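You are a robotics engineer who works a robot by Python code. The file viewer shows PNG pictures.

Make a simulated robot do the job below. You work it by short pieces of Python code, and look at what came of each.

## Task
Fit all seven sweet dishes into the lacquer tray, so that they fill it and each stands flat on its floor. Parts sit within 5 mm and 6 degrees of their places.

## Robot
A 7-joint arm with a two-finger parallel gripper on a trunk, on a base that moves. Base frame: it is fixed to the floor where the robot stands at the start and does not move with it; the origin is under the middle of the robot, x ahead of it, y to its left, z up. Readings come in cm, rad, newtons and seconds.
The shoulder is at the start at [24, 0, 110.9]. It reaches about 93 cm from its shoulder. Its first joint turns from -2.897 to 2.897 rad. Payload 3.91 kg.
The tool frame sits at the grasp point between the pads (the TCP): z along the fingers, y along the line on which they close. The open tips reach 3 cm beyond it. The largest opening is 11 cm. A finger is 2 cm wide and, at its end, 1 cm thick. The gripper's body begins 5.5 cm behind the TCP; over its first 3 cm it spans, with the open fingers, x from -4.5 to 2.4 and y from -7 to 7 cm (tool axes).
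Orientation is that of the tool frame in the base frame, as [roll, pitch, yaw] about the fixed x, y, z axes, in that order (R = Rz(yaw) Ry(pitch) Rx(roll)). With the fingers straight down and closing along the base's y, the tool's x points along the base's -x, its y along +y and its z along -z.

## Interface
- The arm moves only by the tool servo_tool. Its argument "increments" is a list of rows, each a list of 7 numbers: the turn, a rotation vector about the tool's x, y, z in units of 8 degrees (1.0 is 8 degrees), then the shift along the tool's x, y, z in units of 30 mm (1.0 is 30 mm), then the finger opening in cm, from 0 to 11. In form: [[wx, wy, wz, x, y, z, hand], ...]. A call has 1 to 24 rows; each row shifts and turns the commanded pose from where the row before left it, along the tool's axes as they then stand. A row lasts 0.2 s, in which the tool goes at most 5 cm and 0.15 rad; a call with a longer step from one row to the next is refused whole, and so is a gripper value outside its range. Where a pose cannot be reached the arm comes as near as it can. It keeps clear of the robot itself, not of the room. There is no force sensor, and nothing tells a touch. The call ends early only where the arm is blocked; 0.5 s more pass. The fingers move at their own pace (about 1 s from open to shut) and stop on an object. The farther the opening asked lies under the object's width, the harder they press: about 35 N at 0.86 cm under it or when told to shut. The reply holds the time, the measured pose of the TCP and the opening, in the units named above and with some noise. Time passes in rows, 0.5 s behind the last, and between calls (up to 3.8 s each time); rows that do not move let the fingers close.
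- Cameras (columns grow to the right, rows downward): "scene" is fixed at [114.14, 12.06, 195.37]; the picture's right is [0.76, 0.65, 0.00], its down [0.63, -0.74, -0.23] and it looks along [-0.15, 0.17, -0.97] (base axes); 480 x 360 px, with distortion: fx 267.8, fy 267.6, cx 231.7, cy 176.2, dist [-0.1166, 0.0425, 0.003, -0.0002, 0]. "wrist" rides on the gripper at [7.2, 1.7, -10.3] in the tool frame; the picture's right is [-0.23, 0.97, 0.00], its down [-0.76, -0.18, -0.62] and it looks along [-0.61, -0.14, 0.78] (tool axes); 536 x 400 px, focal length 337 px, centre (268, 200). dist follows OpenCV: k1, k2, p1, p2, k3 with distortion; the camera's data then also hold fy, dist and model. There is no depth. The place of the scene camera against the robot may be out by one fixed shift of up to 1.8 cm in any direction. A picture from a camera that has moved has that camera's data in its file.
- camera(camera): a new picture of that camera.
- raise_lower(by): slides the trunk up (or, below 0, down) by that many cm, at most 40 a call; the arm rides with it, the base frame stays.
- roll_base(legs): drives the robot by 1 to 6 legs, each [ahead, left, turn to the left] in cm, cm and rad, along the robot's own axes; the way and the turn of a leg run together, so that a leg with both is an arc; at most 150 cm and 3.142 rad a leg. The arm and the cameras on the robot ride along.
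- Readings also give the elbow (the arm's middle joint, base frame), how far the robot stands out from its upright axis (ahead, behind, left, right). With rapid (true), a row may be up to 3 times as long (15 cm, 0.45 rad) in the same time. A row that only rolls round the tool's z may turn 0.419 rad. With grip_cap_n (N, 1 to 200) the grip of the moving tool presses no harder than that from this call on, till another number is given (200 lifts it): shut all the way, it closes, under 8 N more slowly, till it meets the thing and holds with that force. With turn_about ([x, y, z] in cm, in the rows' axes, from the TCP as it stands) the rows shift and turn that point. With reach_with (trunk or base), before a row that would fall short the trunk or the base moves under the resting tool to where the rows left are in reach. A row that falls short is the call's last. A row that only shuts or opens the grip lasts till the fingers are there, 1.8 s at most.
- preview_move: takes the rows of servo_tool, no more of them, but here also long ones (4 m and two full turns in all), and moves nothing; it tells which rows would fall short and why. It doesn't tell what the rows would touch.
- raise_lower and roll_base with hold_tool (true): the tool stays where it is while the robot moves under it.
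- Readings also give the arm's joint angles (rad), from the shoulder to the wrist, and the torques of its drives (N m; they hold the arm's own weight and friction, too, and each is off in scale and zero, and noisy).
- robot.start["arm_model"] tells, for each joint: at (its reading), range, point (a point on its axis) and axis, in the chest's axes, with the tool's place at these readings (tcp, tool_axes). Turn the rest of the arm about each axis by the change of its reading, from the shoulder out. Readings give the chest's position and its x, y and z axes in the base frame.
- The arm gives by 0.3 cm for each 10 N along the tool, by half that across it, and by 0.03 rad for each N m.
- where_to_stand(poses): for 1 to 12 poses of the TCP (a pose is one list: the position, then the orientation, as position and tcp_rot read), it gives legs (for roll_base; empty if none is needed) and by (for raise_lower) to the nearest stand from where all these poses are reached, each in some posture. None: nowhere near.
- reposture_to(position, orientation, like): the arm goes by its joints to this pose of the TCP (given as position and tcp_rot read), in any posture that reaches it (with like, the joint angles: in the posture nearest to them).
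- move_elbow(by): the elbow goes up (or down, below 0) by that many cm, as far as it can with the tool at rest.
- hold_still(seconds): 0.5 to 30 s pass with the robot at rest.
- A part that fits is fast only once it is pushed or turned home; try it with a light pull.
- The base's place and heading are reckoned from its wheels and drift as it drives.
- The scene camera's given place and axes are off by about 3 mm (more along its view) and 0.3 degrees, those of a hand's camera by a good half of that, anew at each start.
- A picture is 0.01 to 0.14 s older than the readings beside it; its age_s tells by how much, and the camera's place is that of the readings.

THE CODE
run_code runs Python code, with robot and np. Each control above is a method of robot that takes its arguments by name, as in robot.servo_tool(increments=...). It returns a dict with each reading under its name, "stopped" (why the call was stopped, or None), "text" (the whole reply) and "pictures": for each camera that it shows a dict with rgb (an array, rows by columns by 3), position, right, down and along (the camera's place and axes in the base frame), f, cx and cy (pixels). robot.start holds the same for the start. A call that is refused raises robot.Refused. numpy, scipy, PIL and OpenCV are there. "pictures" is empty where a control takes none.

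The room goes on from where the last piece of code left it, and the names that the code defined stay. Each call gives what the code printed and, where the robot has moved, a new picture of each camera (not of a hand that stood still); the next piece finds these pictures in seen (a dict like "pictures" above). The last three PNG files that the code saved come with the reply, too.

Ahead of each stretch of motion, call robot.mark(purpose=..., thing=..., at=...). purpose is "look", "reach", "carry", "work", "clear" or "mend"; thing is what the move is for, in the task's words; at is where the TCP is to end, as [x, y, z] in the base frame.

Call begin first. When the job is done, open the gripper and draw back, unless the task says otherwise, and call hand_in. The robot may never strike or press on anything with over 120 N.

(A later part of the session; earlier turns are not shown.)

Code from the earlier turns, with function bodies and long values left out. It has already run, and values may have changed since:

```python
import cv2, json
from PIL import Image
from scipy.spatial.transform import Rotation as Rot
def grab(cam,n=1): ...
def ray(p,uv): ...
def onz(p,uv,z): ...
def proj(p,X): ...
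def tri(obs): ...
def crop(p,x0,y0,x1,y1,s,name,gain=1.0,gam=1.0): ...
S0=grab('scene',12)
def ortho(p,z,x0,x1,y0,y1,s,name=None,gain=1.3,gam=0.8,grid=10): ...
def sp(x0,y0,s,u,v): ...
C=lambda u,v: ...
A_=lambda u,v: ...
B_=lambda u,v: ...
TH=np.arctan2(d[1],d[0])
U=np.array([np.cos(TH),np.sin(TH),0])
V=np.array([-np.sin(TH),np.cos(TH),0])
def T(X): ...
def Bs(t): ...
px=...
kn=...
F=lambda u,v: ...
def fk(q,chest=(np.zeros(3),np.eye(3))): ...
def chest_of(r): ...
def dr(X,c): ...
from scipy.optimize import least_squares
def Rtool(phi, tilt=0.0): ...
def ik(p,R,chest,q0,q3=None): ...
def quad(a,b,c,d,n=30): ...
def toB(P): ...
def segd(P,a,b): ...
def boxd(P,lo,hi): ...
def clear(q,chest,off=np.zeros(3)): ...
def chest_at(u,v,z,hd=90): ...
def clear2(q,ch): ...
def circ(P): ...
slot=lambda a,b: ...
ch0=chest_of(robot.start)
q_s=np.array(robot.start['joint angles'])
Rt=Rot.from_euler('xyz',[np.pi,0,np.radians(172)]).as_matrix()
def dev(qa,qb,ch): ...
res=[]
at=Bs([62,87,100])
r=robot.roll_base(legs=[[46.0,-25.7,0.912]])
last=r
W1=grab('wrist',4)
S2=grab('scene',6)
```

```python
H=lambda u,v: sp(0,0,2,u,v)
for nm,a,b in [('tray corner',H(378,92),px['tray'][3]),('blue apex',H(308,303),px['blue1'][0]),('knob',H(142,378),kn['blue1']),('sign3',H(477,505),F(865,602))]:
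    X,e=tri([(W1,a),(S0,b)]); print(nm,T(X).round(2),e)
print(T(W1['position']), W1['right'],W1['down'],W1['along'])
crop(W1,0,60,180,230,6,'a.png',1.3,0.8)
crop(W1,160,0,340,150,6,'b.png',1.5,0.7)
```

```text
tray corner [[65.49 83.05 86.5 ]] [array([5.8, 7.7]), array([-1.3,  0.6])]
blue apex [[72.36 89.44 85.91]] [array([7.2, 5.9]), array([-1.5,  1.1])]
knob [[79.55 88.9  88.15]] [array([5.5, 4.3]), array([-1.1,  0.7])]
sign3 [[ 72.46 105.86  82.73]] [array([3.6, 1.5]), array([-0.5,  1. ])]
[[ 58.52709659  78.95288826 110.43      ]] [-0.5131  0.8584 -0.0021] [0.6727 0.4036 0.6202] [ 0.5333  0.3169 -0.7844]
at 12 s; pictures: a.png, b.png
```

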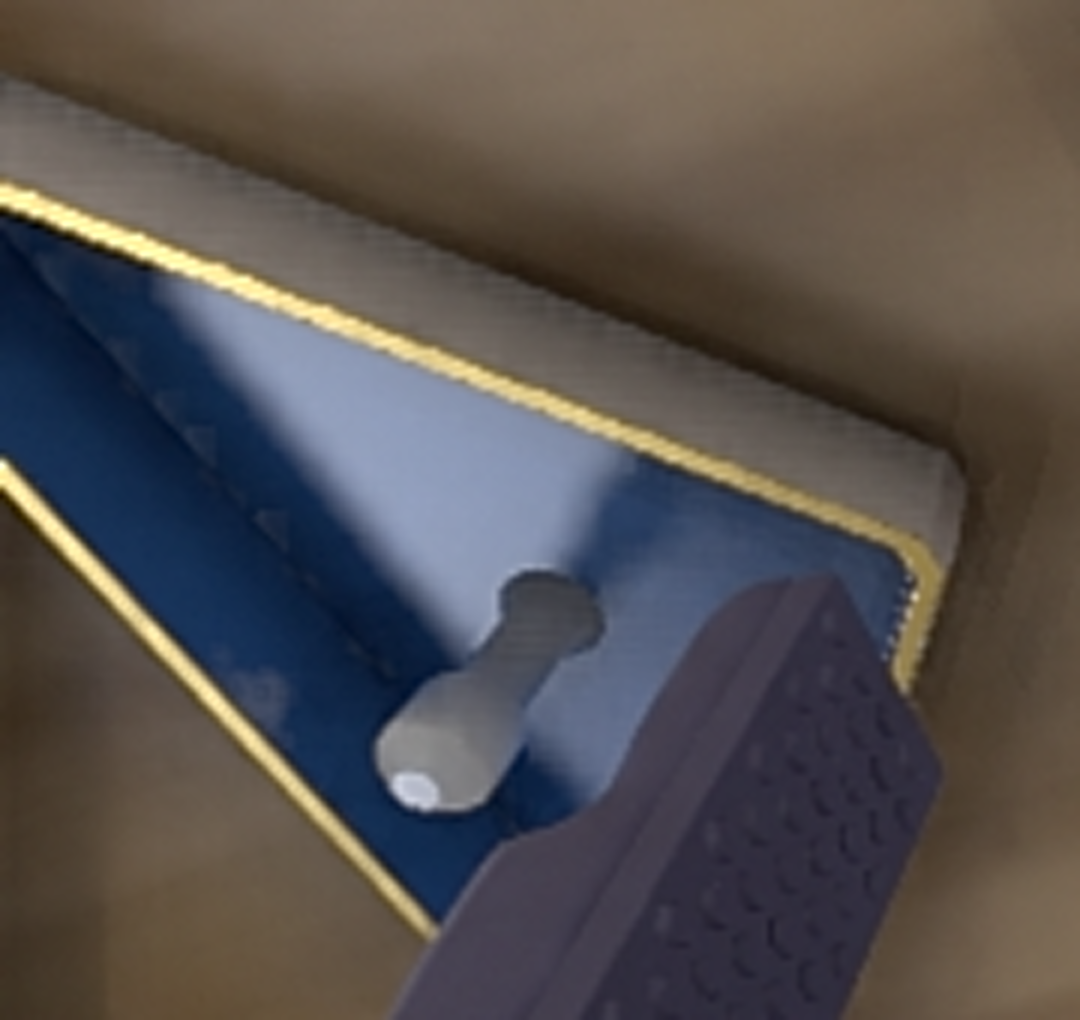

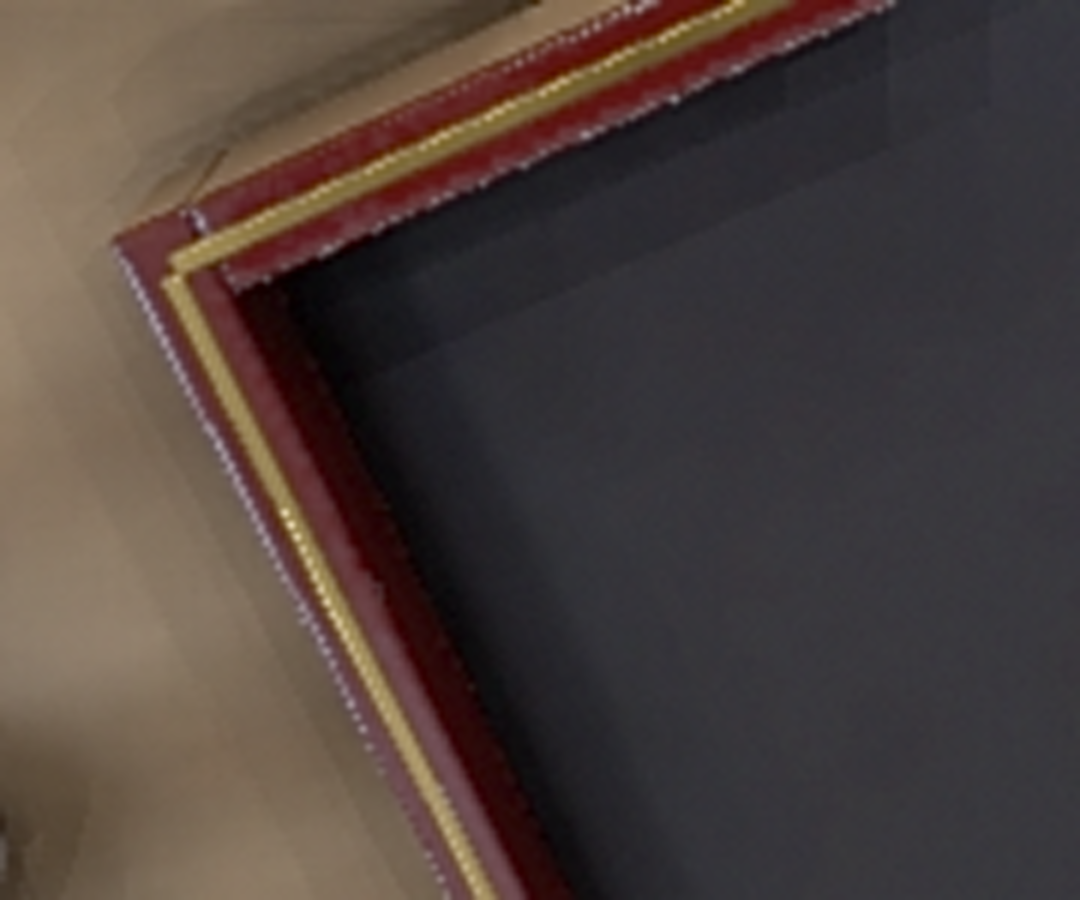

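```python
from scipy.spatial.transform import Slerp
def pose(r): return np.array(r['position'],float),Rot.from_euler('xyz',r['tcp_rot']).as_matrix()
def rows_from(p0,R0_,Ps,Rs,Gs):
    rows=[];p=p0;R=R0_
    for P,Rn,g_ in zip(Ps,Rs,Gs):
        w=Rot.from_matrix(R.T@Rn).as_rotvec()/np.radians(8); d=R.T@(P-p)/3
        rows.append([float(x) for x in (*w,*d,g_)]); p=P;R=Rn
    return rows
def phi_of(R):
    y=R[:,1]; x=np.cross(y,[0,0,-1.]); return (np.degrees(np.arctan2(x[1],x[0])-TH))%360
def tilt_of(R): return np.degrees(Rot.from_matrix(Rtool(phi_of(R)).T@R).as_rotvec()[1])
def plan(start,wps,g0,g1=None,vmax=3.6,wmax=0.142,rad=4.0,gspan=(0.0,0.6),nmin=3):
    """start,wps: (u,v,z,phi,tilt) in table axes; corners are rounded; returns dense rows of poses"""
    W=np.array([start]+list(wps),float)
    def ln(a,b): return max(np.linalg.norm(b[:3]-a[:3])/vmax,np.radians(np.linalg.norm(b[3:]-a[3:]))/wmax,1e-6)
    pts=[W[0]]
    for i in range(1,len(W)-1):
        a,b,c=W[i-1],W[i],W[i+1]
        fa=min(0.5,rad/max(np.linalg.norm(b[:3]-a[:3]),1e-6)); fc=min(0.5,rad/max(np.linalg.norm(c[:3]-b[:3]),1e-6))
        A=b+(a-b)*fa; Cc=b+(c-b)*fc
        for t in np.linspace(0,1,12): pts.append((1-t)**2*A+2*t*(1-t)*b+t*t*Cc)
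    pts.append(W[-1]); pts=np.array(pts)
    s=np.r_[0,np.cumsum([ln(a,b) for a,b in zip(pts[:-1],pts[1:])])]
    n=max(nmin,int(np.ceil(s[-1]))+2)
    while True:
        w=np.ones(n); w[0]=0.45; w[-1]=0.3
        if n>3: w[-2]=0.7
        if s[-1]/w.sum()<=1.0: break
        n+=1
    ss=np.cumsum(w)/w.sum()*s[-1]
    X=np.array([np.interp(ss,s,pts[:,k]) for k in range(5)]).T
    if g1 is None: g1=g0
    f=np.clip((np.arange(1,n+1)/n-gspan[0])/(gspan[1]-gspan[0]),0,1)
    G=np.where(f>0,g1,g0)
    return X,G
CUR=None
def cur(phi_ref=None):
    p,R=pose(last); ph=phi_of(R)
    if phi_ref is not None: ph+=360*np.round((phi_ref-ph)/360)
    return np.array([*T(p)[0],ph,tilt_of(R)])
def show(r):
    p,R=pose(r); print('t',r['time_s'],'uvz',T(p)[0].round(2),'phi %.2f tilt %.2f'%(phi_of(R),tilt_of(R)),'roll %.2f'%np.degrees(R[2,1]),'gap',r['finger_gap'],'q',r['joint angles'],'elbow',T(np.array(r['elbow']))[0].round(0),'chest z',r['chest position'][2],'stopped',r['stopped'])
PH=262.
def go(wps,g0,g1=None,purpose=None,thing=None,cap=None,**kw):
    global last,PH
    st=cur(PH); X,G=plan(st,wps,g0,g1,**kw)
    if purpose: robot.mark(purpose=purpose,thing=thing,at=[float(x) for x in Bs(X[-1,:3])])
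    p0,R0_=pose(last)
    rows=rows_from(p0,R0_,[Bs(x[:3]) for x in X],[Rtool(x[3],x[4]) for x in X],G)
    for i in range(0,len(rows),24):
        a={'increments':rows[i:i+24]}
        if cap: a['grip_cap_n']=cap
        last=robot.servo_tool(**a)
        if last['stopped']: print(last['text']); break
    PH=X[-1,3]; print(len(rows),'rows'); show(last)
    return last
a=robot.camera(camera='wrist')['pictures']['wrist'];b=robot.camera(camera='wrist')['pictures']['wrist']
print(np.abs(a['rgb'].astype(float)-b['rgb']).mean(),a['position'],b['position'])
show(last)
r=go([[77,87.5,100,245,0]],11,5.0,purpose='reach',thing='large blue sweet dish')
W2=grab('wrist',4)
crop(W2,0,0,536,400,2,'a.png',1.3,0.8)
```

```text
2.8252098880597014 [ 94.64  26.5  110.43] [ 94.64  26.5  110.43]
t 12.2 uvz [ 61.33  85.94 100.02] phi 261.90 tilt 0.23 roll -0.09 gap 11.02 q [1.649, 1.901, -1.47, 2.143, 1.904, -1.48, 0.632] elbow [ 75.  53. 123.] chest z 110.81 stopped None
7 rows
t 14.0 uvz [77.05 87.51 99.9 ] phi 244.94 tilt 0.06 roll -0.09 gap 5.08 q [1.688, 1.866, -1.566, 1.758, 1.862, -1.524, 0.497] elbow [ 76.  51. 121.] chest z 110.71 stopped None
at 14 s; pictures: scene, wrist, a.png
```

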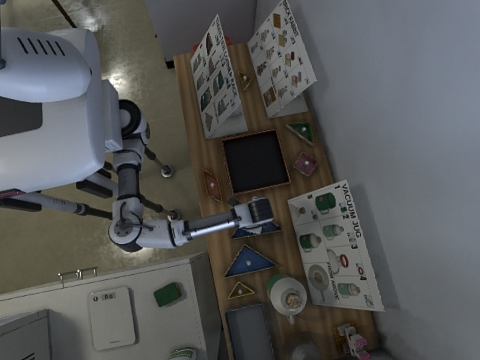

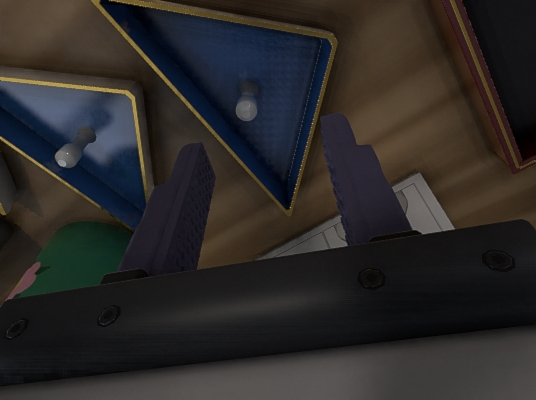

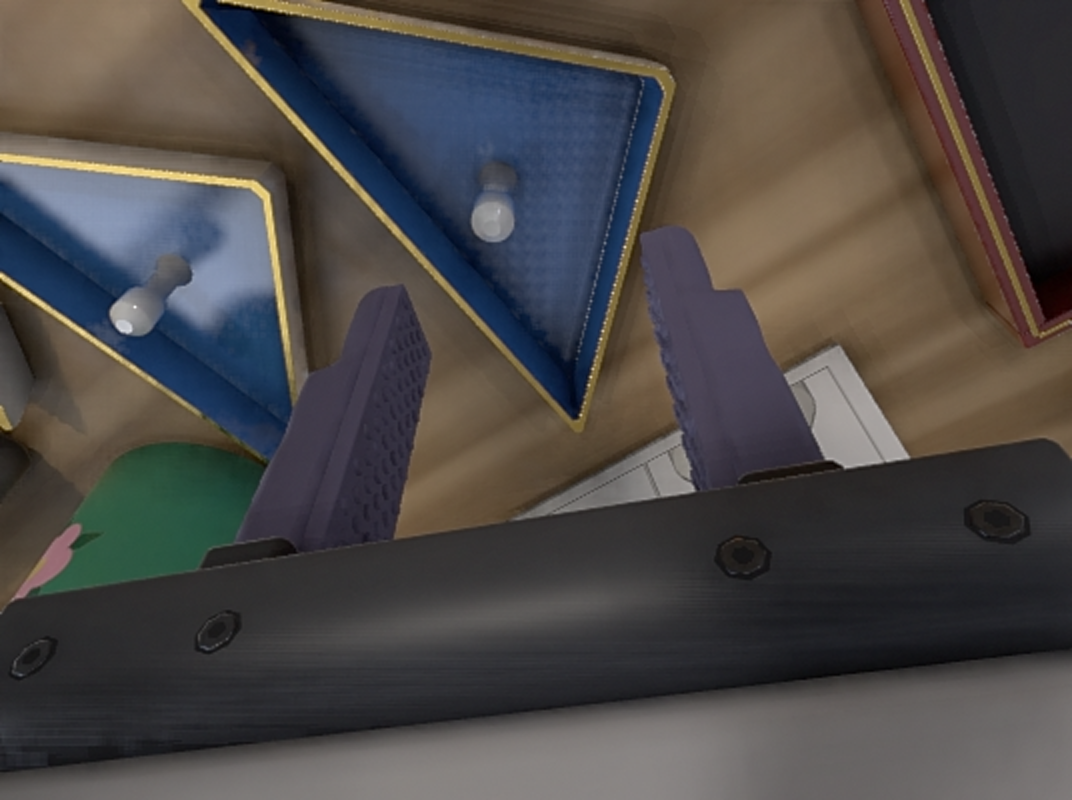

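```python
crop(W2,200,10,360,140,7,'a.png',1.8,0.8)
crop(W2,400,90,536,230,7,'b.png',1.8,0.7)
Z6=lambda u,v: sp(0,60,6,u,v)
for nm,a,b in [('knob top',Z6(416,791),H(491,222)),('knob base',Z6(552,613),H(498,177)),('apex',Z6(925,562),H(666,77)),('sign3',H(477,505),H(836,345))]:
    X,e=tri([(W1,a),(W2,b)]); print(nm,T(X).round(2),e)
```

```text
knob top [[79.54 88.21 88.63]] [array([-1.1, -1.2]), array([1.3, 1.2])]
knob base [[79.59 88.26 84.09]] [array([-0.6, -0.6]), array([0.7, 0.6])]
apex [[72.46 88.6  86.36]] [array([-0.8, -1.1]), array([1.2, 1.2])]
sign3 [[ 72.28 104.49  83.62]] [array([-0.3, -0.7]), array([0.6, 0.7])]
at 14 s; pictures: a.png, b.png
```

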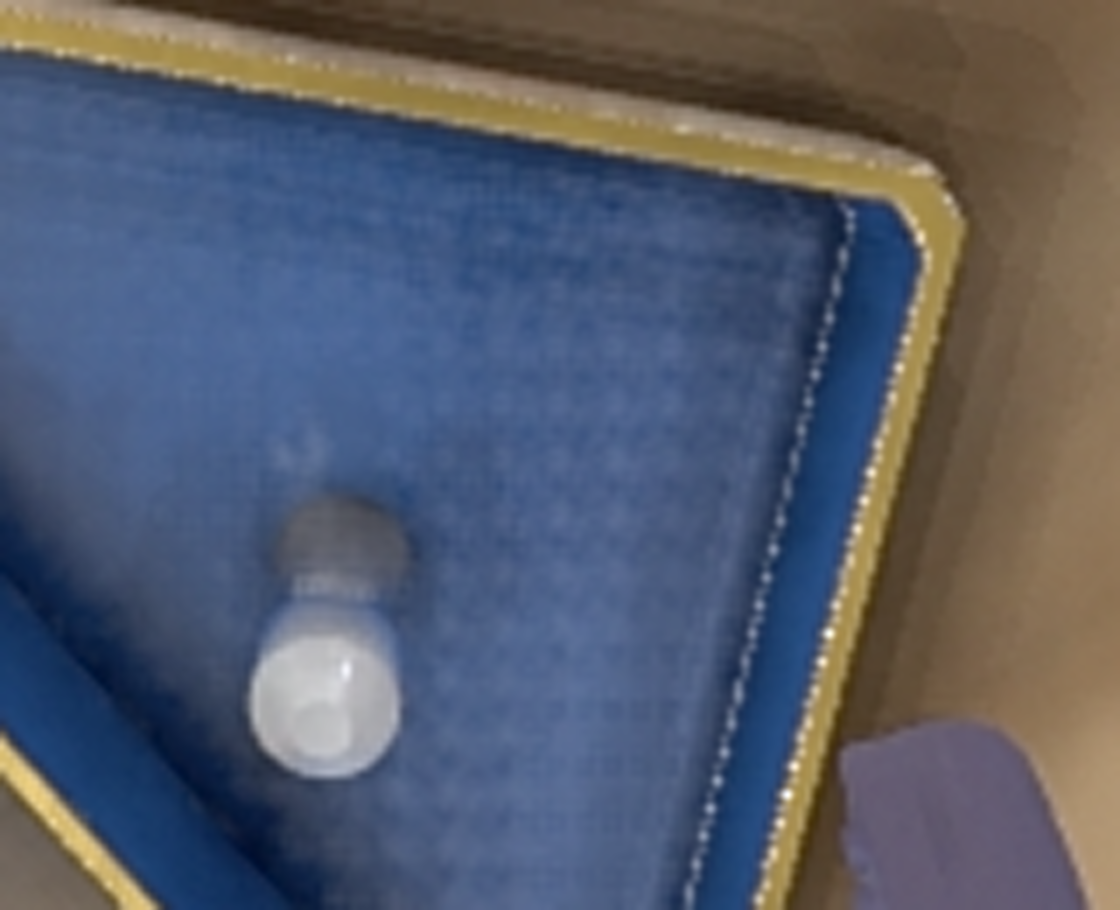

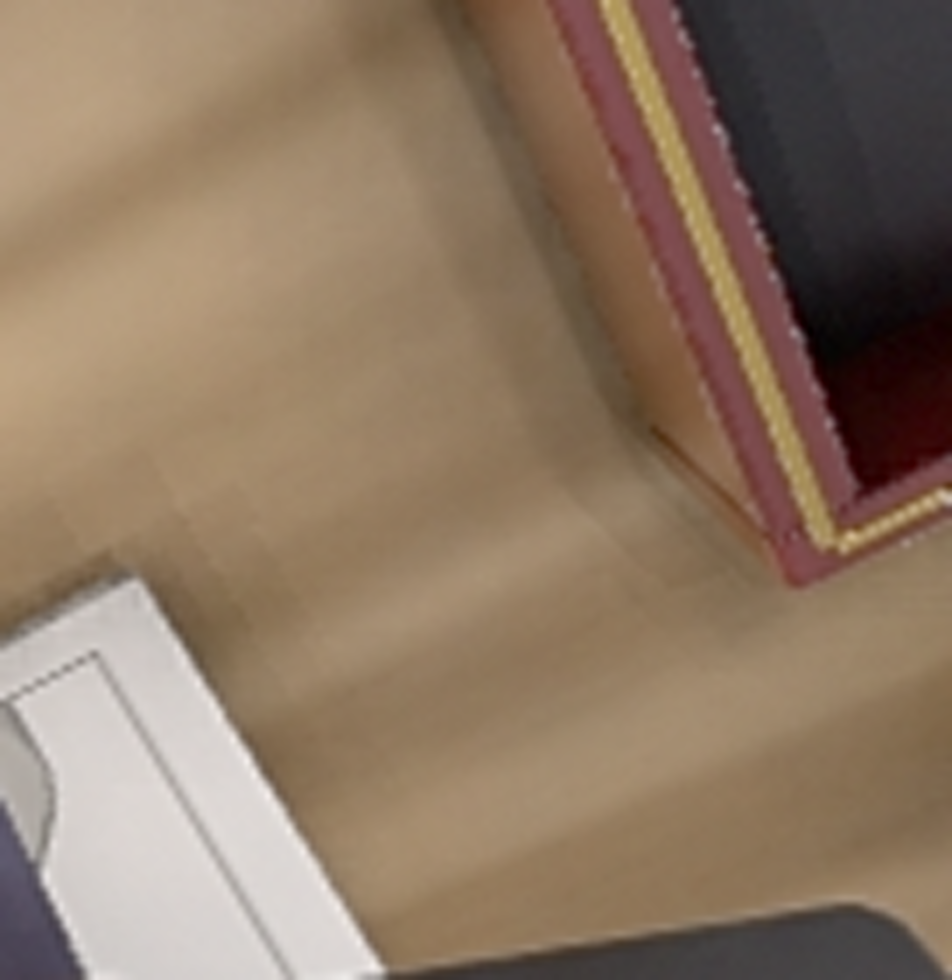

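```python
from scipy.ndimage import map_coordinates
ZT=83.4
for k,v in px.items():
    P=T(onz(S0,v,86.3)); print(k,P[:,:2].round(1).tolist(), T(onz(S0,[kn[k]],88.2))[0].round(2) if k in kn else '')
MT=np.c_[U,V,[0,0,1]]   # table->base
def camT(p):
    M=np.array([p['right'],p['down'],p['along']],float).T; u_,_,vt=np.linalg.svd(M); M=u_@vt
    return MT.T@np.array(p['position'],float), MT.T@M
def corr(c,d):
    return c[0]+c[1]@d[:3], c[1]@Rot.from_rotvec(d[3:6]).as_matrix()
FW=337.1
def pj(c,X):
    Y=(np.atleast_2d(X)-c[0])@c[1]; return np.c_[FW*Y[:,0]/Y[:,2]+267.5,FW*Y[:,1]/Y[:,2]+199.5]
def bp(c,uv,z):
    uv=np.atleast_2d(np.array(uv,float)); d=np.c_[(uv[:,0]-267.5)/FW,(uv[:,1]-199.5)/FW,np.ones(len(uv))]@c[1].T
    return c[0]+d*((z-c[0][2])/d[:,2:3])
s2=np.sqrt(2)
def shape(kind,r):
    # local polygon, CCW; triangles: origin at incentre, apex along +x
    if kind=='tri': return np.array([[s2*r,0],[-r,(1+s2)*r],[-r,-(1+s2)*r]])
    if kind=='sq': return np.array([[r,r],[-r,r],[-r,-r],[r,-r]])
    if kind=='par':
        h,w=r  # half distances between long sides / short sides
        a=w*s2; return np.array([[a+h,h],[-a+h,h],[-a-h,-h],[a-h,-h]])
def place(loc,x,y,th,z):
    c,s_=np.cos(np.radians(th)),np.sin(np.radians(th))
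    return np.c_[x+c*loc[:,0]-s_*loc[:,1],y+s_*loc[:,0]+c*loc[:,1],np.full(len(loc),z)]
def gold(im,mode):
    R_,G_,B_c=im[...,0],im[...,1],im[...,2]
    if mode=='tray': return G_-0.6*B_c-0.25*R_
    return G_-1.0*B_c-0.15*R_
def occl(uv): return uv[:,1]>(297-0.148*uv[:,0]-9)
def ridge(p,c,poly,mode='dish',w=7,thr=12,trim=0.9,step=0.35,gfun=None):
    g_=gfun(p['rgb']) if gfun else gold(p['rgb'],mode); out=[]
    ts=np.arange(-w,w+0.01,0.25)
    for i in range(len(poly)):
        a,b=poly[i],poly[(i+1)%len(poly)]; Ln=np.linalg.norm(b-a)
        ss=np.arange(trim,Ln-trim,step)/Ln
        X=a+ss[:,None]*(b-a)
        ok=((X-c[0])@c[1])[:,2]>3; X=X[ok]
        if not len(X): continue
        uv=pj(c,X); d=pj(c,X+0.01*(b-a))-uv; d/=np.linalg.norm(d,axis=1)[:,None]; n=np.c_[-d[:,1],d[:,0]]
        for q_,nn,dd in zip(uv,n,d):
            if q_[0]<5 or q_[0]>530 or q_[1]<5 or occl(q_[None])[0]: continue
            pr=np.mean([map_coordinates(g_,[q_[1]+ts*nn[1]+o*dd[1],q_[0]+ts*nn[0]+o*dd[0]],order=1,mode='nearest') for o in (-1.5,-0.5,0.5,1.5)],0)
            k=np.argmax(pr); pk=pr[k]
            if pk<thr: continue
            bl=max(0,pr[:k+1].min()); br=max(0,pr[k:].min())
            if pk-max(bl,br)<0.6*thr: continue
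            hl=(pk+bl)/2; hr=(pk+br)/2
            l=k
            while l>0 and pr[l]>hl: l-=1
            h=k
            while h<len(ts)-1 and pr[h]>hr: h+=1
            if l==0 or h==len(ts)-1: continue
            tl=ts[l]+0.25*(hl-pr[l])/(pr[l+1]-pr[l]); th_=ts[h]-0.25*(hr-pr[h])/(pr[h-1]-pr[h])
            out.append([i,*(q_+nn*(tl+th_)/2),th_-tl,pk])
    return np.array(out).reshape(-1,5)
def lres(c,poly,m):
    i=m[:,0].astype(int); A=(poly[i]-c[0])@c[1]; B=(poly[(i+1)%len(poly)]-c[0])@c[1]
    N=np.cross(A,B); x=np.c_[(m[:,1]-267.5)/FW,(m[:,2]-199.5)/FW,np.ones(len(m))]
    return FW*(N*x).sum(1)/np.linalg.norm(N[:,:2],axis=1)
def overlay(p,c,polys,ms,name,s=2,gain=1.6,box=None):
    im=np.clip(255*(np.clip(p['rgb']*gain,0,255)/255.)**0.8,0,255).astype(np.uint8); im=cv2.resize(im,None,fx=s,fy=s,interpolation=cv2.INTER_CUBIC)
    for poly in polys:
        for i in range(len(poly)):
            X=poly[i]+np.linspace(0,1,30)[:,None]*(poly[(i+1)%len(poly)]-poly[i]); X=X[((X-c[0])@c[1])[:,2]>3]
            if len(X)>1: cv2.polylines(im,[np.round(((pj(c,X)+0.5)*s-0.5)*16).astype(np.int32)],False,(0,255,255),1,cv2.LINE_AA,4)
    for m in ms:
        for a in m: cv2.circle(im,(int(round((a[1]+0.5)*s-0.5)),int(round((a[2]+0.5)*s-0.5))),1,(255,0,0),-1)
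    if box: im=im[box[1]*s:box[3]*s,box[0]*s:box[2]*s]
    Image.fromarray(im).save(name)
c1,c2=camT(W1),camT(W2)
print('b1',bp(c2,[H(666,77),H(577,425),H(192,0)],86.3).round(2))
print('b2',bp(c2,[H(262,186),H(0,160),H(0,280),H(295,390)],86.3).round(2))
for z in (86,86.5,87): print('tray',z,bp(c1,[H(378,92),H(585,505),H(575,0)],z).round(2).tolist(),bp(c2,[H(1038,335),H(905,0)],z).round(2).tolist())
```

```text
tray [[41.0, 83.4], [40.9, 108.0], [64.9, 108.0], [65.3, 83.6]] 
green [[39.0, 113.0], [40.4, 123.9], [50.5, 122.5]] [ 43.58 119.54  88.2 ]
pink [[53.2, 117.0], [58.6, 122.2], [63.7, 116.5], [58.5, 111.4]] [ 58.55 116.51  88.2 ]
orange [[51.6, 73.1], [56.8, 78.4], [67.2, 78.6], [62.1, 73.1]] [59.85 75.85 88.2 ]
blue1 [[72.1, 90.1], [83.2, 100.5], [82.6, 78.6]] [79.38 89.39 88.2 ]
blue2 [[85.6, 84.0], [96.6, 95.2], [96.8, 73.1]] [93.01 83.85 88.2 ]
yelN [[99.3, 78.7], [104.7, 84.0], [104.7, 73.3]] [102.77  78.41  88.2 ]
yelF [[8.0, 98.0], [13.1, 103.5], [18.6, 98.3]] [13.53 99.89 88.2 ]
b1 [[72.47 88.55 86.3 ]
 [83.66 98.99 86.3 ]
 [82.88 77.58 86.3 ]]
b2 [[85.97 82.64 86.3 ]
 [92.54 76.29 86.3 ]
 [97.34 78.59 86.3 ]
 [92.44 89.47 86.3 ]]
tray 86 [[65.74, 82.59, 86.0], [65.74, 104.48, 86.0], [58.62, 82.46, 86.0]] [[65.28, 107.27, 86.0], [65.41, 91.34, 86.0]]
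tray 86.5 [[65.6, 82.51, 86.5], [65.6, 103.96, 86.5], [58.61, 82.39, 86.5]] [[65.43, 106.75, 86.5], [65.55, 91.14, 86.5]]
tray 87 [[65.45, 82.44, 87.0], [65.45, 103.43, 87.0], [58.61, 82.31, 87.0]] [[65.58, 106.22, 87.0], [65.7, 90.94, 87.0]]
at 14 s; pictures: none, as the robot has not moved
```

```python
# parameters: name -> [value, prior mean, prior sigma]
PAR={}
def par(n,v,s): PAR[n]=[float(v),float(v),float(s)]
for i in range(3): par('he%d'%i,0,0.2); par('he%d'%(i+3),0,0.003)
par('zr',86.3,1.0); par('zt',86.7,1.0); par('floor',0.5,0.5)
par('rL',4.55,0.5); par('rM',3.15,0.5); par('rS',2.2,0.5); par('rQ',3.8,0.5); par('rP1',2.65,0.5); par('rP2',3.75,0.5); par('rT',12.15,0.7)
OBJ={}; VIEWS=[]
def obj(n,kind,x,y,th,where='table'):
    OBJ[n]=dict(kind=kind,where=where); par(n+'.x',x,2); par(n+'.y',y,2); par(n+'.th',th,10)
    if where=='hand': par(n+'.z',3.3,0.5); par(n+'.a',0,1.5); par(n+'.b',0,1.5)
def vals(): return {k:v[0] for k,v in PAR.items()}
def local(kind,P):
    return {'L':lambda:shape('tri',P['rL']),'M':lambda:shape('tri',P['rM']),'S':lambda:shape('tri',P['rS']),'Q':lambda:shape('sq',P['rQ']),'P':lambda:shape('par',(P['rP1'],P['rP2'])),'T':lambda:shape('sq',P['rT'])}[kind]()
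CAM_T=None
def poly_of(n,P,vw=None):
    o=OBJ[n]; loc=local(o['kind'],P)
    if o['where']=='hand':
        # pose in a level frame that rides with the tool (x: camera side), z measured down from the TCP
        X=place(loc,0,0,P[n+'.th'],0)@Rot.from_rotvec(np.radians([P[n+'.a'],P[n+'.b'],0])).as_matrix().T+[P[n+'.x'],P[n+'.y'],-P[n+'.z']]
        Xt=(X*np.array([1,-1,-1]))@Rot.from_rotvec([0,np.radians(o.get('tilt',0)),0]).as_matrix()
        tp,tR=vw['tool']; d=np.array([P[vw['n']+'.%d'%i] for i in range(6)])
        c0=vw['c']; c1_=corr(c0,d); Rd=c1_[1]@c0[1].T
        return (Xt@tR.T+tp-c0[0])@Rd.T+c1_[0]
    z={'table':P['zr'],'tray':P['zr']+P['floor'],'self':P['zt']}[o['where']]
    return place(loc,P[n+'.x'],P[n+'.y'],P[n+'.th'],z)
def cam_of(vw,P):
    return corr(corr(vw['c'],np.array([P[vw['n']+'.%d'%i] for i in range(6)])),np.array([P['he%d'%i] for i in range(6)]))
def addview(n,p,objs,r=None):
    global CAM_T
    r=r or last; tp,tR=pose(r); tp=MT.T@tp; tR=MT.T@tR; c=camT(p)
    if CAM_T is None: CAM_T=(tR.T@(c[0]-tp),tR.T@c[1])
    tR=c[1]@CAM_T[1].T; tp=c[0]-tR@CAM_T[0]
    vw=dict(n=n,p=p,c=c,objs=list(objs),m={},tool=(tp,tR))
    for i in range(3): par(n+'.%d'%i,0,0.04); par(n+'.%d'%(i+3),0,0.0015)
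    VIEWS[:]=[v for v in VIEWS if v['n']!=n]+[vw]; return vw
GF={}
def measure(vw,w=7):
    P=vals(); c=cam_of(vw,P)
    for o in vw['objs']:
        k=OBJ[o]['kind']
        vw['m'][o]=ridge(vw['p'],c,poly_of(o,P,vw),'tray' if k=='T' else 'dish',w=w,thr=8,gfun=GF.get(k))
def solve(free=None,views=None,fs=0.7):
    views=views or VIEWS; P=vals(); names=free or list(PAR)
    mu=np.array([PAR[n][1] for n in names]); sg=np.array([PAR[n][2] for n in names])
    def f(x,split=False):
        P.update(zip(names,x*sg+mu)); out=[]
        for vw in views:
            c=cam_of(vw,P)
            for o,m in vw['m'].items():
                if len(m):
                    e=lres(c,poly_of(o,P,vw),m); out.append(0.5*np.sign(e)*np.sqrt(np.log1p((e/fs)**2)))
        return np.concatenate(out+[x])
    r=least_squares(f,(np.array([PAR[n][0] for n in names])-mu)/sg)
    cov=np.linalg.inv(r.jac.T@r.jac); 
    for n,x,s_ in zip(names,r.x*sg+mu,np.sqrt(np.diag(cov))*sg): PAR[n][0]=float(x); SD[n]=s_
SD={}
def report(views=None,keys=None):
    P=vals()
    for vw in views or VIEWS:
        c=cam_of(vw,P)
        for o,m in vw['m'].items():
            if len(m):
                e=lres(c,poly_of(o,P,vw),m)
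                print(vw['n'],o,[(int(i),int((m[:,0]==i).sum()),round(float(np.median(e[m[:,0]==i])),2)) for i in np.unique(m[:,0])],'mad',np.median(np.abs(e)).round(2))
    print({k:(round(P[k],4 if k[:2]=='he' else 2),round(float(SD.get(k,0)),3)) for k in (keys or PAR) if not (k[0]=='W' and k[-2]=='.')})
def draw(vw,name,extra=[],**kw):
    P=vals(); overlay(vw['p'],cam_of(vw,P),[poly_of(o,P,vw) for o in vw['objs']]+extra,list(vw['m'].values()),name,**kw)
obj('tray','T',53.45,94.6,0.3,'self'); obj('blue1','L',78.7,88.35,178.2); obj('blue2','L',92.3,82.7,180.5)
v2=addview('W2',W2,['tray','blue1','blue2']); v1=addview('W1',W1,['tray','blue1'])
for w in (12,8,7):
    for v in VIEWS: measure(v,w)
    solve(fs=3 if w==12 else 0.7)
report(); draw(v1,'a.png'); draw(v2,'b.png')
```

```text
W2 tray [(0, 1, 0.01), (3, 41, -0.01)] mad 0.04
W2 blue1 [(0, 32, 0.01), (1, 60, -0.01), (2, 41, -0.03)] mad 0.07
W2 blue2 [(0, 23, 0.09), (1, 34, 0.13), (2, 26, 0.06)] mad 0.09
W1 tray [(2, 15, -0.02), (3, 56, 0.02)] mad 0.05
W1 blue1 [(0, 30, -0.03), (1, 23, -0.1), (2, 4, -0.16)] mad 0.13
{'he0': (0.0307, 0.182), 'he3': (0.0012, 0.003), 'he1': (-0.0229, 0.19), 'he4': (0.0002, 0.003), 'he2': (-0.0218, 0.187), 'he5': (0.0008, 0.003), 'zr': (86.32, 0.263), 'zt': (86.6, 0.245), 'floor': (0.5, 0.5), 'rL': (4.66, 0.038), 'rM': (3.15, 0.5), 'rS': (2.2, 0.5), 'rQ': (3.8, 0.5), 'rP1': (2.65, 0.5), 'rP2': (3.75, 0.5), 'rT': (12.19, 0.122), 'tray.x': (53.33, 0.242), 'tray.y': (94.45, 0.287), 'tray.th': (0.28, 0.21), 'blue1.x': (78.72, 0.195), 'blue1.y': (88.42, 0.241), 'blue1.th': (177.7, 0.213), 'blue2.x': (92.33, 0.252), 'blue2.y': (82.7, 0.221), 'blue2.th': (180.23, 0.359)}
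at 14 s; pictures: a.png, b.png
```

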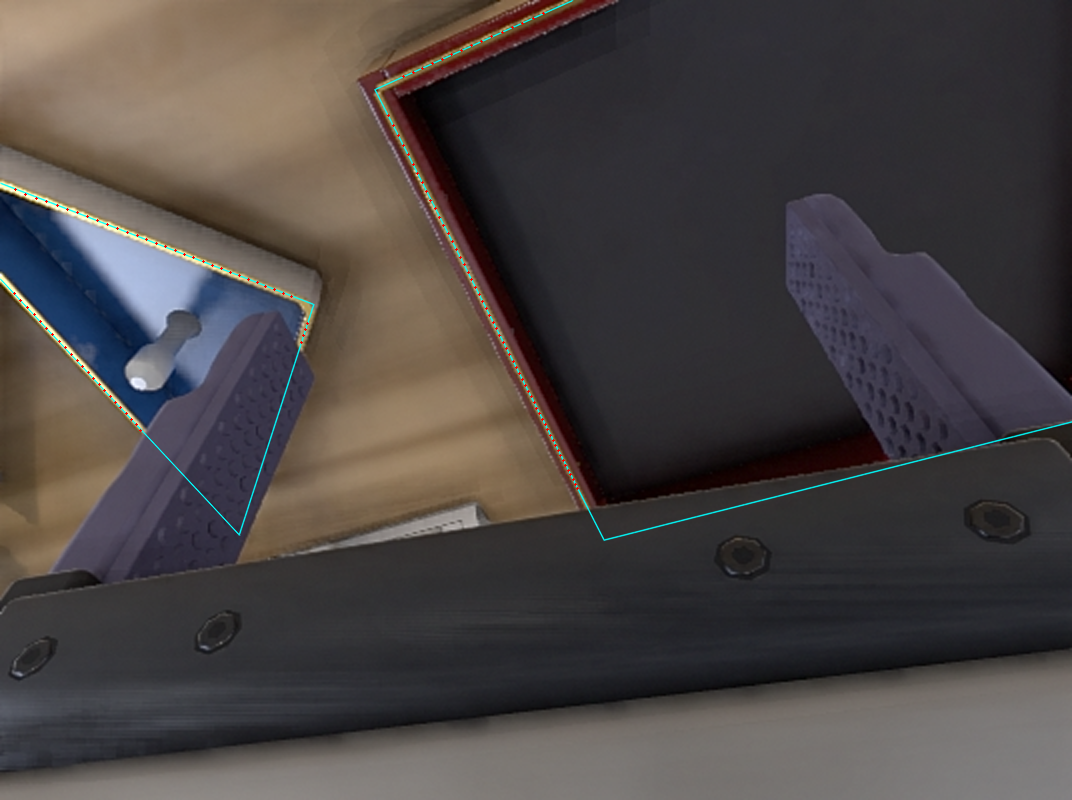

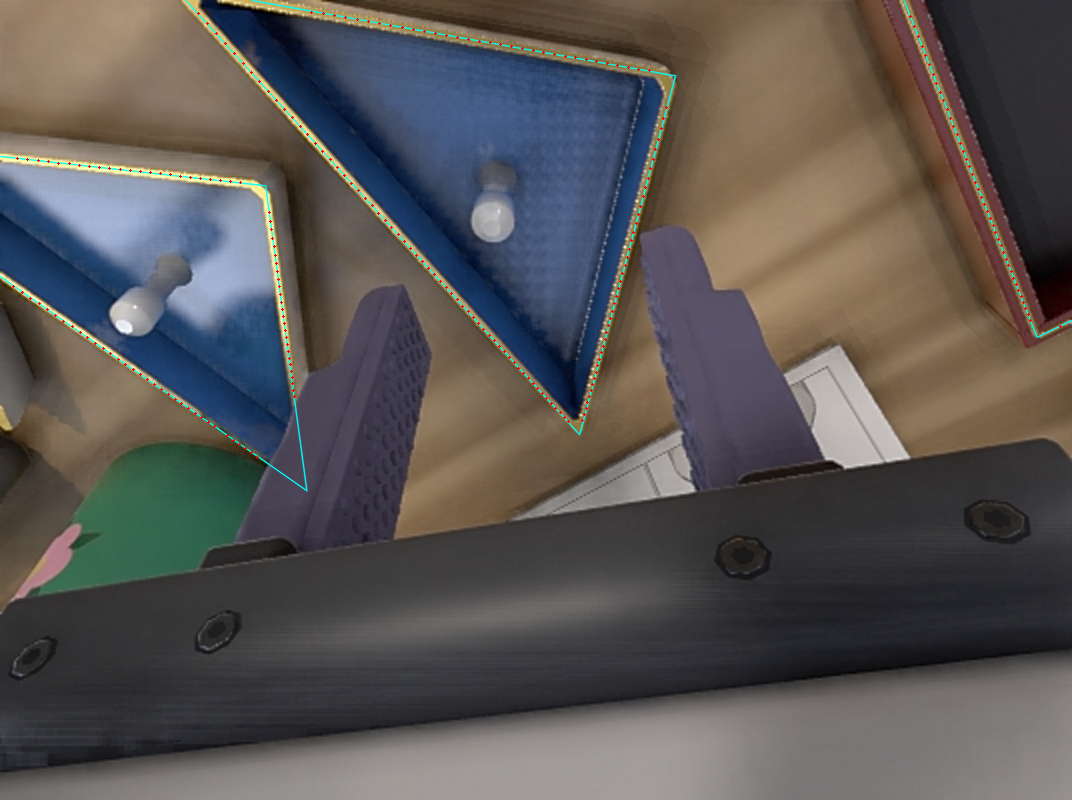

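```python
P=vals(); c1=cam_of(v1,P); c2=cam_of(v2,P)
def trayloc(X):
    P=vals(); a=np.radians(P['tray.th']); d=np.atleast_2d(X)[:,:2]-[P['tray.x'],P['tray.y']]
    return np.c_[d[:,0]*np.cos(a)+d[:,1]*np.sin(a),-d[:,0]*np.sin(a)+d[:,1]*np.cos(a)]
def profile(vw,a,b,z,offs):
    c=cam_of(vw,vals()); d=(b-a)/np.linalg.norm(b-a); n=np.array([d[1],-d[0],0]); out=[]
    for o in offs:
        X=a+np.linspace(0,1,60)[:,None]*(b-a)+o*n; X[:,2]=z; uv=pj(c,X)
        out.append([map_coordinates(vw['p']['rgb'][...,k],[uv[:,1],uv[:,0]],order=1).mean() for k in range(3)])
    return np.array(out)
import matplotlib; matplotlib.use('Agg'); import matplotlib.pyplot as plt
fig,ax=plt.subplots(3,2,figsize=(14,11)); ax=ax.ravel()
tp=poly_of('tray',P); bpoly=poly_of('blue1',P)
for a_,(vw,poly,i,f0,f1,z,ti) in zip(ax,[(v1,tp,3,0.1,0.6,P['zt'],'W1 tray right'),(v2,tp,3,0.45,0.85,P['zt'],'W2 tray right'),(v1,tp,2,0.78,0.95,P['zt'],'W1 tray front'),(v2,bpoly,0,0.1,0.6,P['zr'],'W2 b1 leg0'),(v2,bpoly,1,0.2,0.7,P['zr'],'W2 hyp'),(v1,bpoly,0,0.1,0.6,P['zr'],'W1 leg0')]):
    A=poly[i];B=poly[(i+1)%len(poly)]; offs=np.arange(-2.2,2.2,0.02)
    pr=profile(vw,A+f0*(B-A),A+f1*(B-A),z,offs)
    for k,cc in enumerate('rgb'): a_.plot(offs,pr[:,k],cc)
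    d=(B-A)/np.linalg.norm(B-A); n=np.array([d[1],-d[0],0]); c=cam_of(vw,P)
    a_.set_title(ti+' cam off %.2f h %.2f'%((c[0]-A)@n,c[0][2]-z)); a_.set_xticks(np.arange(-2.2,2.3,0.2)); a_.tick_params(labelsize=7); a_.grid()
plt.tight_layout(); plt.savefig('a.png',dpi=90)
```

```text
Traceback (most recent call last):
  File "code20", line 12, in <module>
    import matplotlib; matplotlib.use('Agg'); import matplotlib.pyplot as plt
    ^^^^^^^^^^^^^^^^^
ModuleNotFoundError: No module named 'matplotlib'
at 14 s; pictures: none, as the robot has not moved
```

```python
def plotprof(items,name,lim=2.0):
    Wd,Ht=700,330; im=np.full((Ht*((len(items)+1)//2),Wd*2,3),255,np.uint8); P=vals()
    for j,(vw,poly,i,f0,f1,ti) in enumerate(items):
        A=poly[i];B=poly[(i+1)%len(poly)]; offs=np.arange(-lim,lim,0.01); z=(A[2]+B[2])/2
        pr=profile(vw,A+f0*(B-A),A+f1*(B-A),z,offs); x0=(j%2)*Wd; y0=(j//2)*Ht
        fx=lambda o:x0+20+(o+lim)/(2*lim)*(Wd-40)
        for o in np.arange(-lim,lim+0.01,0.2):
            cv2.line(im,(int(fx(o)),y0+20),(int(fx(o)),y0+Ht-20),(220,220,220),1); cv2.putText(im,'%.1f'%o,(int(fx(o))-12,y0+Ht-6),0,0.33,(0,0,0),1)
        for k,cc in enumerate([(255,0,0),(0,160,0),(0,0,255)]):
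            cv2.polylines(im,[np.c_[fx(offs),y0+Ht-20-pr[:,k]/pr.max()*(Ht-45)].astype(np.int32)],False,cc,1,cv2.LINE_AA)
        d=(B-A)/np.linalg.norm(B-A); n=np.array([d[1],-d[0],0]); c=cam_of(vw,P)
        cv2.putText(im,ti+' cam off %.2f h %.2f'%((c[0]-A)@n,c[0][2]-z),(x0+20,y0+15),0,0.5,(0,0,0),1)
    Image.fromarray(im).save(name)
tp=poly_of('tray',P); bpoly=poly_of('blue1',P)
plotprof([(v1,tp,3,0.1,0.6,'W1 tray right'),(v2,tp,3,0.45,0.85,'W2 tray right'),(v1,tp,2,0.78,0.95,'W1 tray front'),(v2,bpoly,0,0.1,0.6,'W2 b1 leg0'),(v2,bpoly,1,0.2,0.7,'W2 hyp'),(v1,bpoly,0,0.1,0.6,'W1 leg0')],'a.png',2.4)
def trit(obs):
    A=np.zeros((3,3));b=np.zeros(3)
    for c,uv in obs:
        d=bp(c,uv,0)[0]-c[0]; d/=np.linalg.norm(d); M=np.eye(3)-np.outer(d,d); A+=M;b+=M@c[0]
    X=np.linalg.solve(A,b); return X,[np.round(pj(c,X)[0]-uv,1) for c,uv in obs]
Z7=lambda u,v: sp(200,10,7,u,v)
print(trit([(c1,Z6(416,791)),(c2,Z7(322,728))])); print(trit([(c1,Z6(552,613)),(c2,Z7(342,555))])); print(trit([(c1,H(477,505)),(c2,sp(400,90,7,132,578))]))
print('tray outer bottom corner',[trayloc(bp(c2,sp(400,90,7,650,425),z)).round(2) for z in (83.2,83.4,83.6,84)])
print('tray inner floor corner',[trayloc(bp(c1,sp(160,0,6,283,285),z)).round(2) for z in (83.6,84,84.4)])
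```

```text
(array([79.63058001, 88.36722758, 88.45993134]), [array([-0.2, -0.3]), array([0.3, 0.3])])
(array([79.56443399, 88.30553376, 84.01961556]), [array([-0.3, -0.3]), array([0.4, 0.4])])
(array([ 72.13632898, 104.41945562,  83.75730553]), [array([-0.2, -0.4]), array([0.3, 0.4])])
tray outer bottom corner [array([[12.55, 12.22]]), array([[12.59, 12.04]]), array([[12.64, 11.85]]), array([[12.74, 11.48]])]
tray inner floor corner [array([[ 11.81, -11.05]]), array([[ 11.71, -11.12]]), array([[ 11.61, -11.18]])]
at 14 s; pictures: a.png
```

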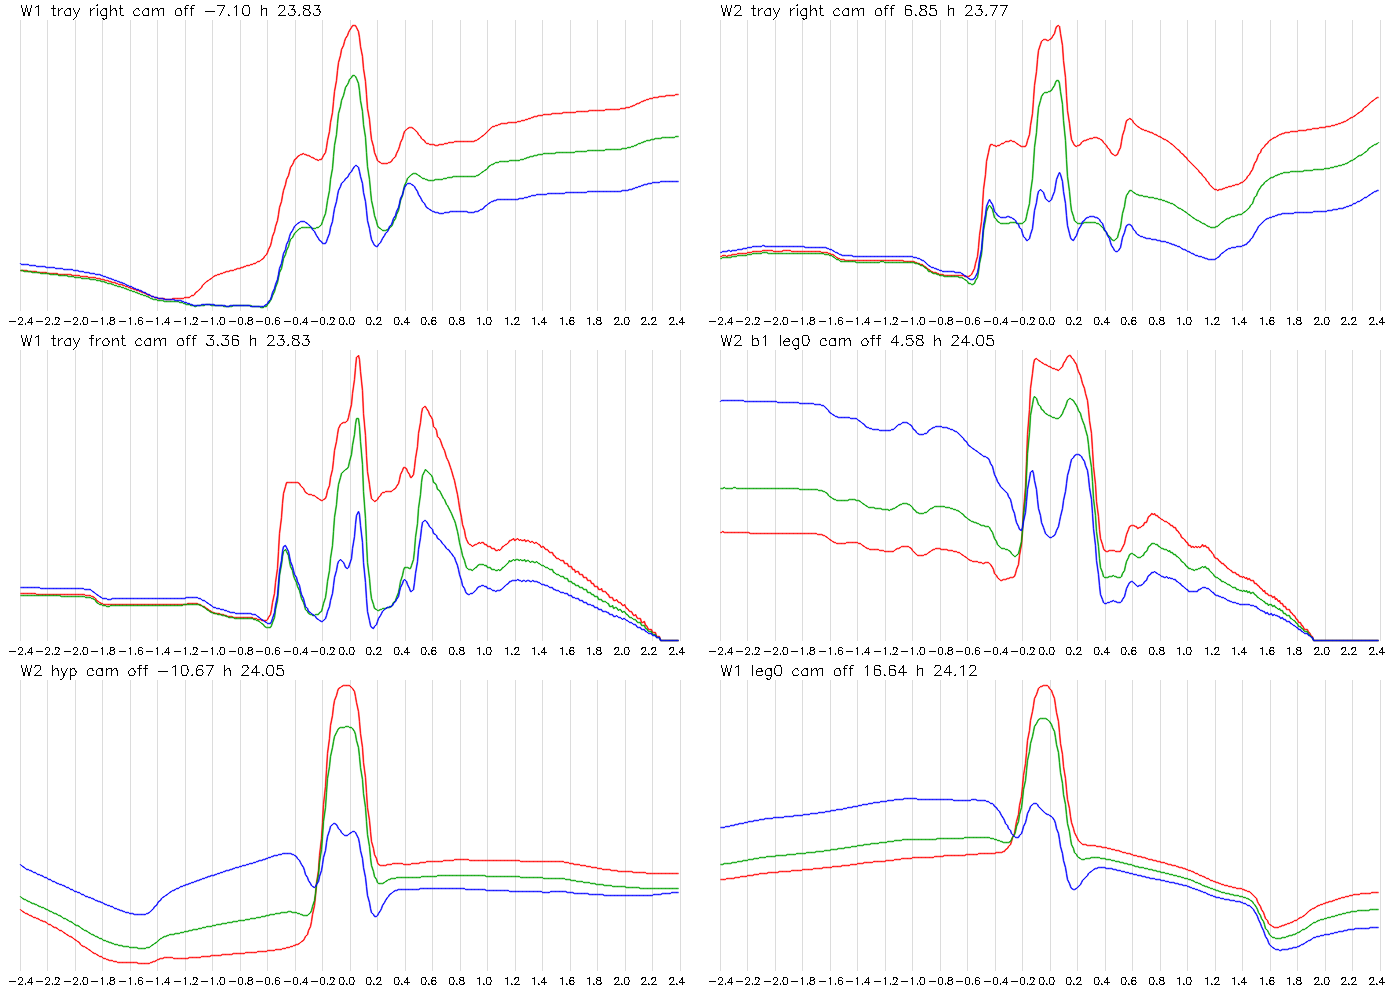

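```python
def circle(x,y,z,r,n=16): a=np.linspace(0,2*np.pi,n,endpoint=False); return np.c_[x+r*np.cos(a),y+r*np.sin(a),np.full(n,z)]
kx,ky=79.6,88.34
cs=[circle(kx,ky,z,r) for z,r in [(88.46,0.28),(88.0,0.7),(86.8,0.7),(86.0,0.45),(84.0,0.7)]]
overlay(W1,c1,cs,[],'a.png',s=14,box=(50,140,120,210))
overlay(W1,c1,[],[],'b.png',s=14,box=(50,140,120,210))
# fingertips in the tool frame, from the picture: intersect rays with the pads' planes
def tipcheck(vw,pts,y):
    c=cam_of(vw,vals()); tp_,tR=vw['tool']; o=tR.T@(c[0]-tp_)
    for uv in pts:
        d=tR.T@(bp(c,uv,0)[0]-c[0]); print((o+d*((y-o[1])/d[1])).round(2))
tipcheck(v1,[H(277,312),H(314,378),H(236,562)],-5.51); tipcheck(v1,[H(787,205),H(787,288),H(887,460)],5.51); tipcheck(v2,[H(402,285),H(431,352),H(390,540)],-2.54)
crop(W1,90,140,180,300,7,'c.png',2.2,0.8)
```

```text
[ 1.2  -5.51  2.2 ]
[-0.66 -5.51  2.25]
[-0.69 -5.51 -3.06]
[0.79 5.51 2.97]
[-1.21  5.51  2.98]
[-1.3   5.51 -2.53]
[ 1.31 -2.54  1.98]
[-0.51 -2.54  2.12]
[-0.47 -2.54 -3.32]
at 14 s; pictures: a.png, b.png, c.png
```

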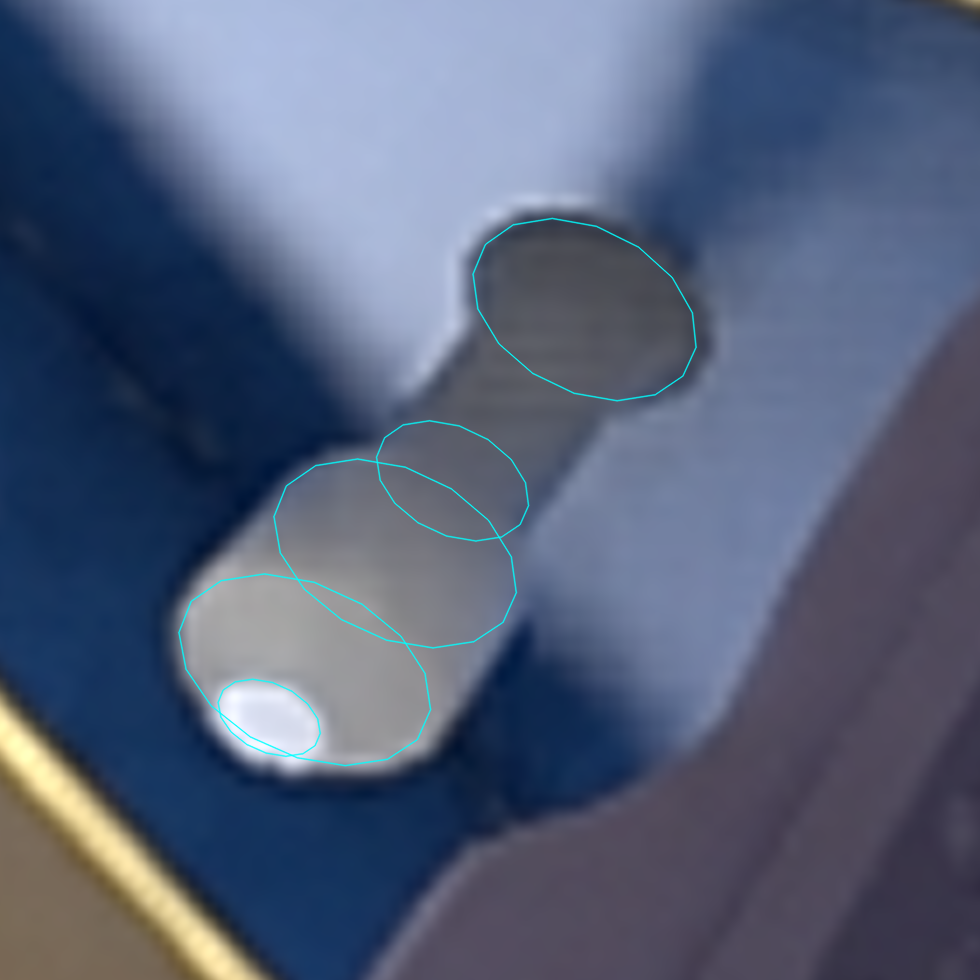

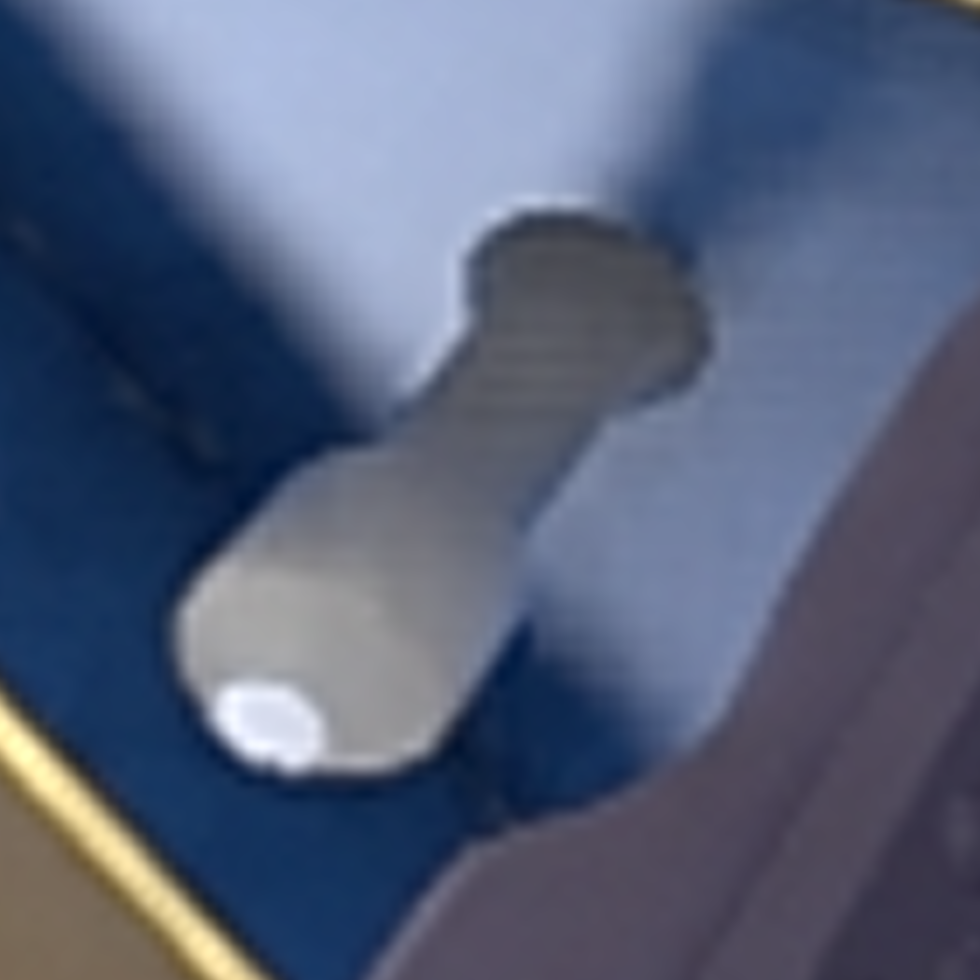

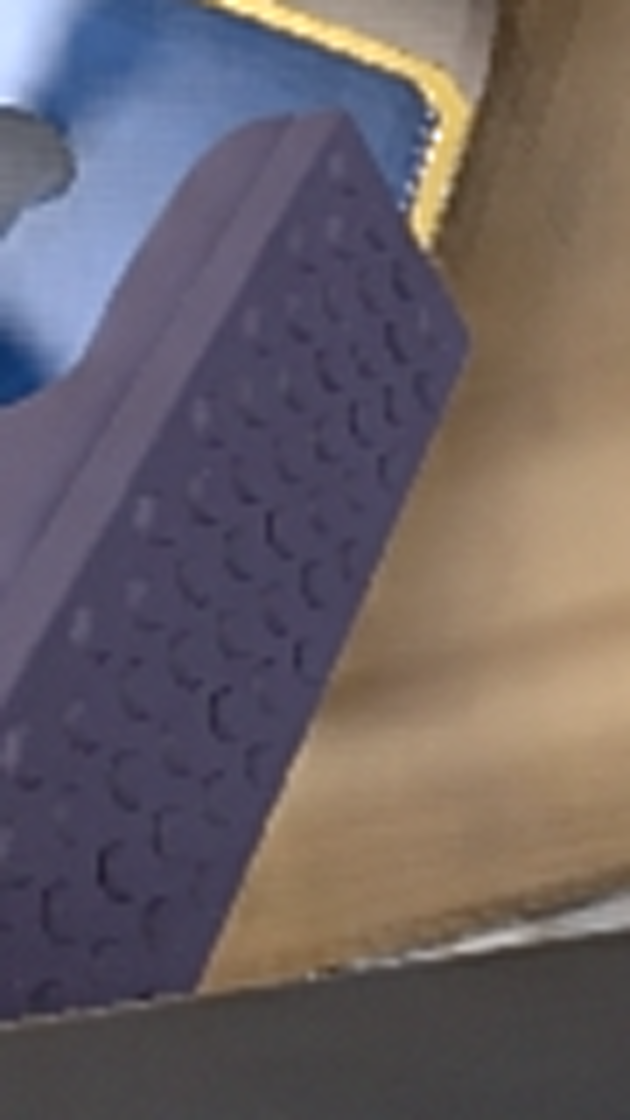

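```python
r=go([[79.6,88.34,94,240,0],[79.6,88.34,89.1,240,0]],5.0,4.0,purpose='reach',thing='large blue sweet dish',vmax=2.5)
W3=grab('wrist',4); v3=addview('W3',W3,['blue1'])
for w in (14,10): measure(v3,w); solve()
report(); draw(v3,'a.png',extra=cs)
```

```text
7 rows
t 15.9 uvz [79.58 88.36 89.23] phi 240.07 tilt -0.11 roll 0.09 gap 4.06 q [1.644, 1.719, -1.735, 1.698, 1.7, -1.389, 0.55] elbow [ 77.  53. 116.] chest z 111.02 stopped None
W2 tray [(0, 1, 0.0), (3, 41, -0.01)] mad 0.04
W2 blue1 [(0, 32, -0.01), (1, 60, 0.04), (2, 41, -0.03)] mad 0.07
W2 blue2 [(0, 23, 0.02), (1, 34, 0.04), (2, 26, 0.01)] mad 0.07
W1 tray [(2, 15, -0.01), (3, 56, 0.02)] mad 0.05
W1 blue1 [(0, 30, -0.02), (1, 23, -0.09), (2, 4, -0.14)] mad 0.13
W3 blue1 [(0, 23, 0.05), (1, 36, 0.0), (2, 18, 0.05)] mad 0.06
{'he0': (0.0607, 0.167), 'he3': (0.0016, 0.002), 'he1': (0.0133, 0.179), 'he4': (0.0008, 0.002), 'he2': (0.017, 0.182), 'he5': (0.0009, 0.003), 'zr': (86.37, 0.214), 'zt': (86.66, 0.219), 'floor': (0.5, 0.5), 'rL': (4.64, 0.026), 'rM': (3.15, 0.5), 'rS': (2.2, 0.5), 'rQ': (3.8, 0.5), 'rP1': (2.65, 0.5), 'rP2': (3.75, 0.5), 'rT': (12.15, 0.103), 'tray.x': (53.31, 0.217), 'tray.y': (94.46, 0.24), 'tray.th': (0.31, 0.207), 'blue1.x': (78.62, 0.171), 'blue1.y': (88.45, 0.193), 'blue1.th': (177.74, 0.194), 'blue2.x': (92.19, 0.193), 'blue2.y': (82.76, 0.189), 'blue2.th': (180.3, 0.35)}
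at 16 s; pictures: scene, wrist, a.png
```

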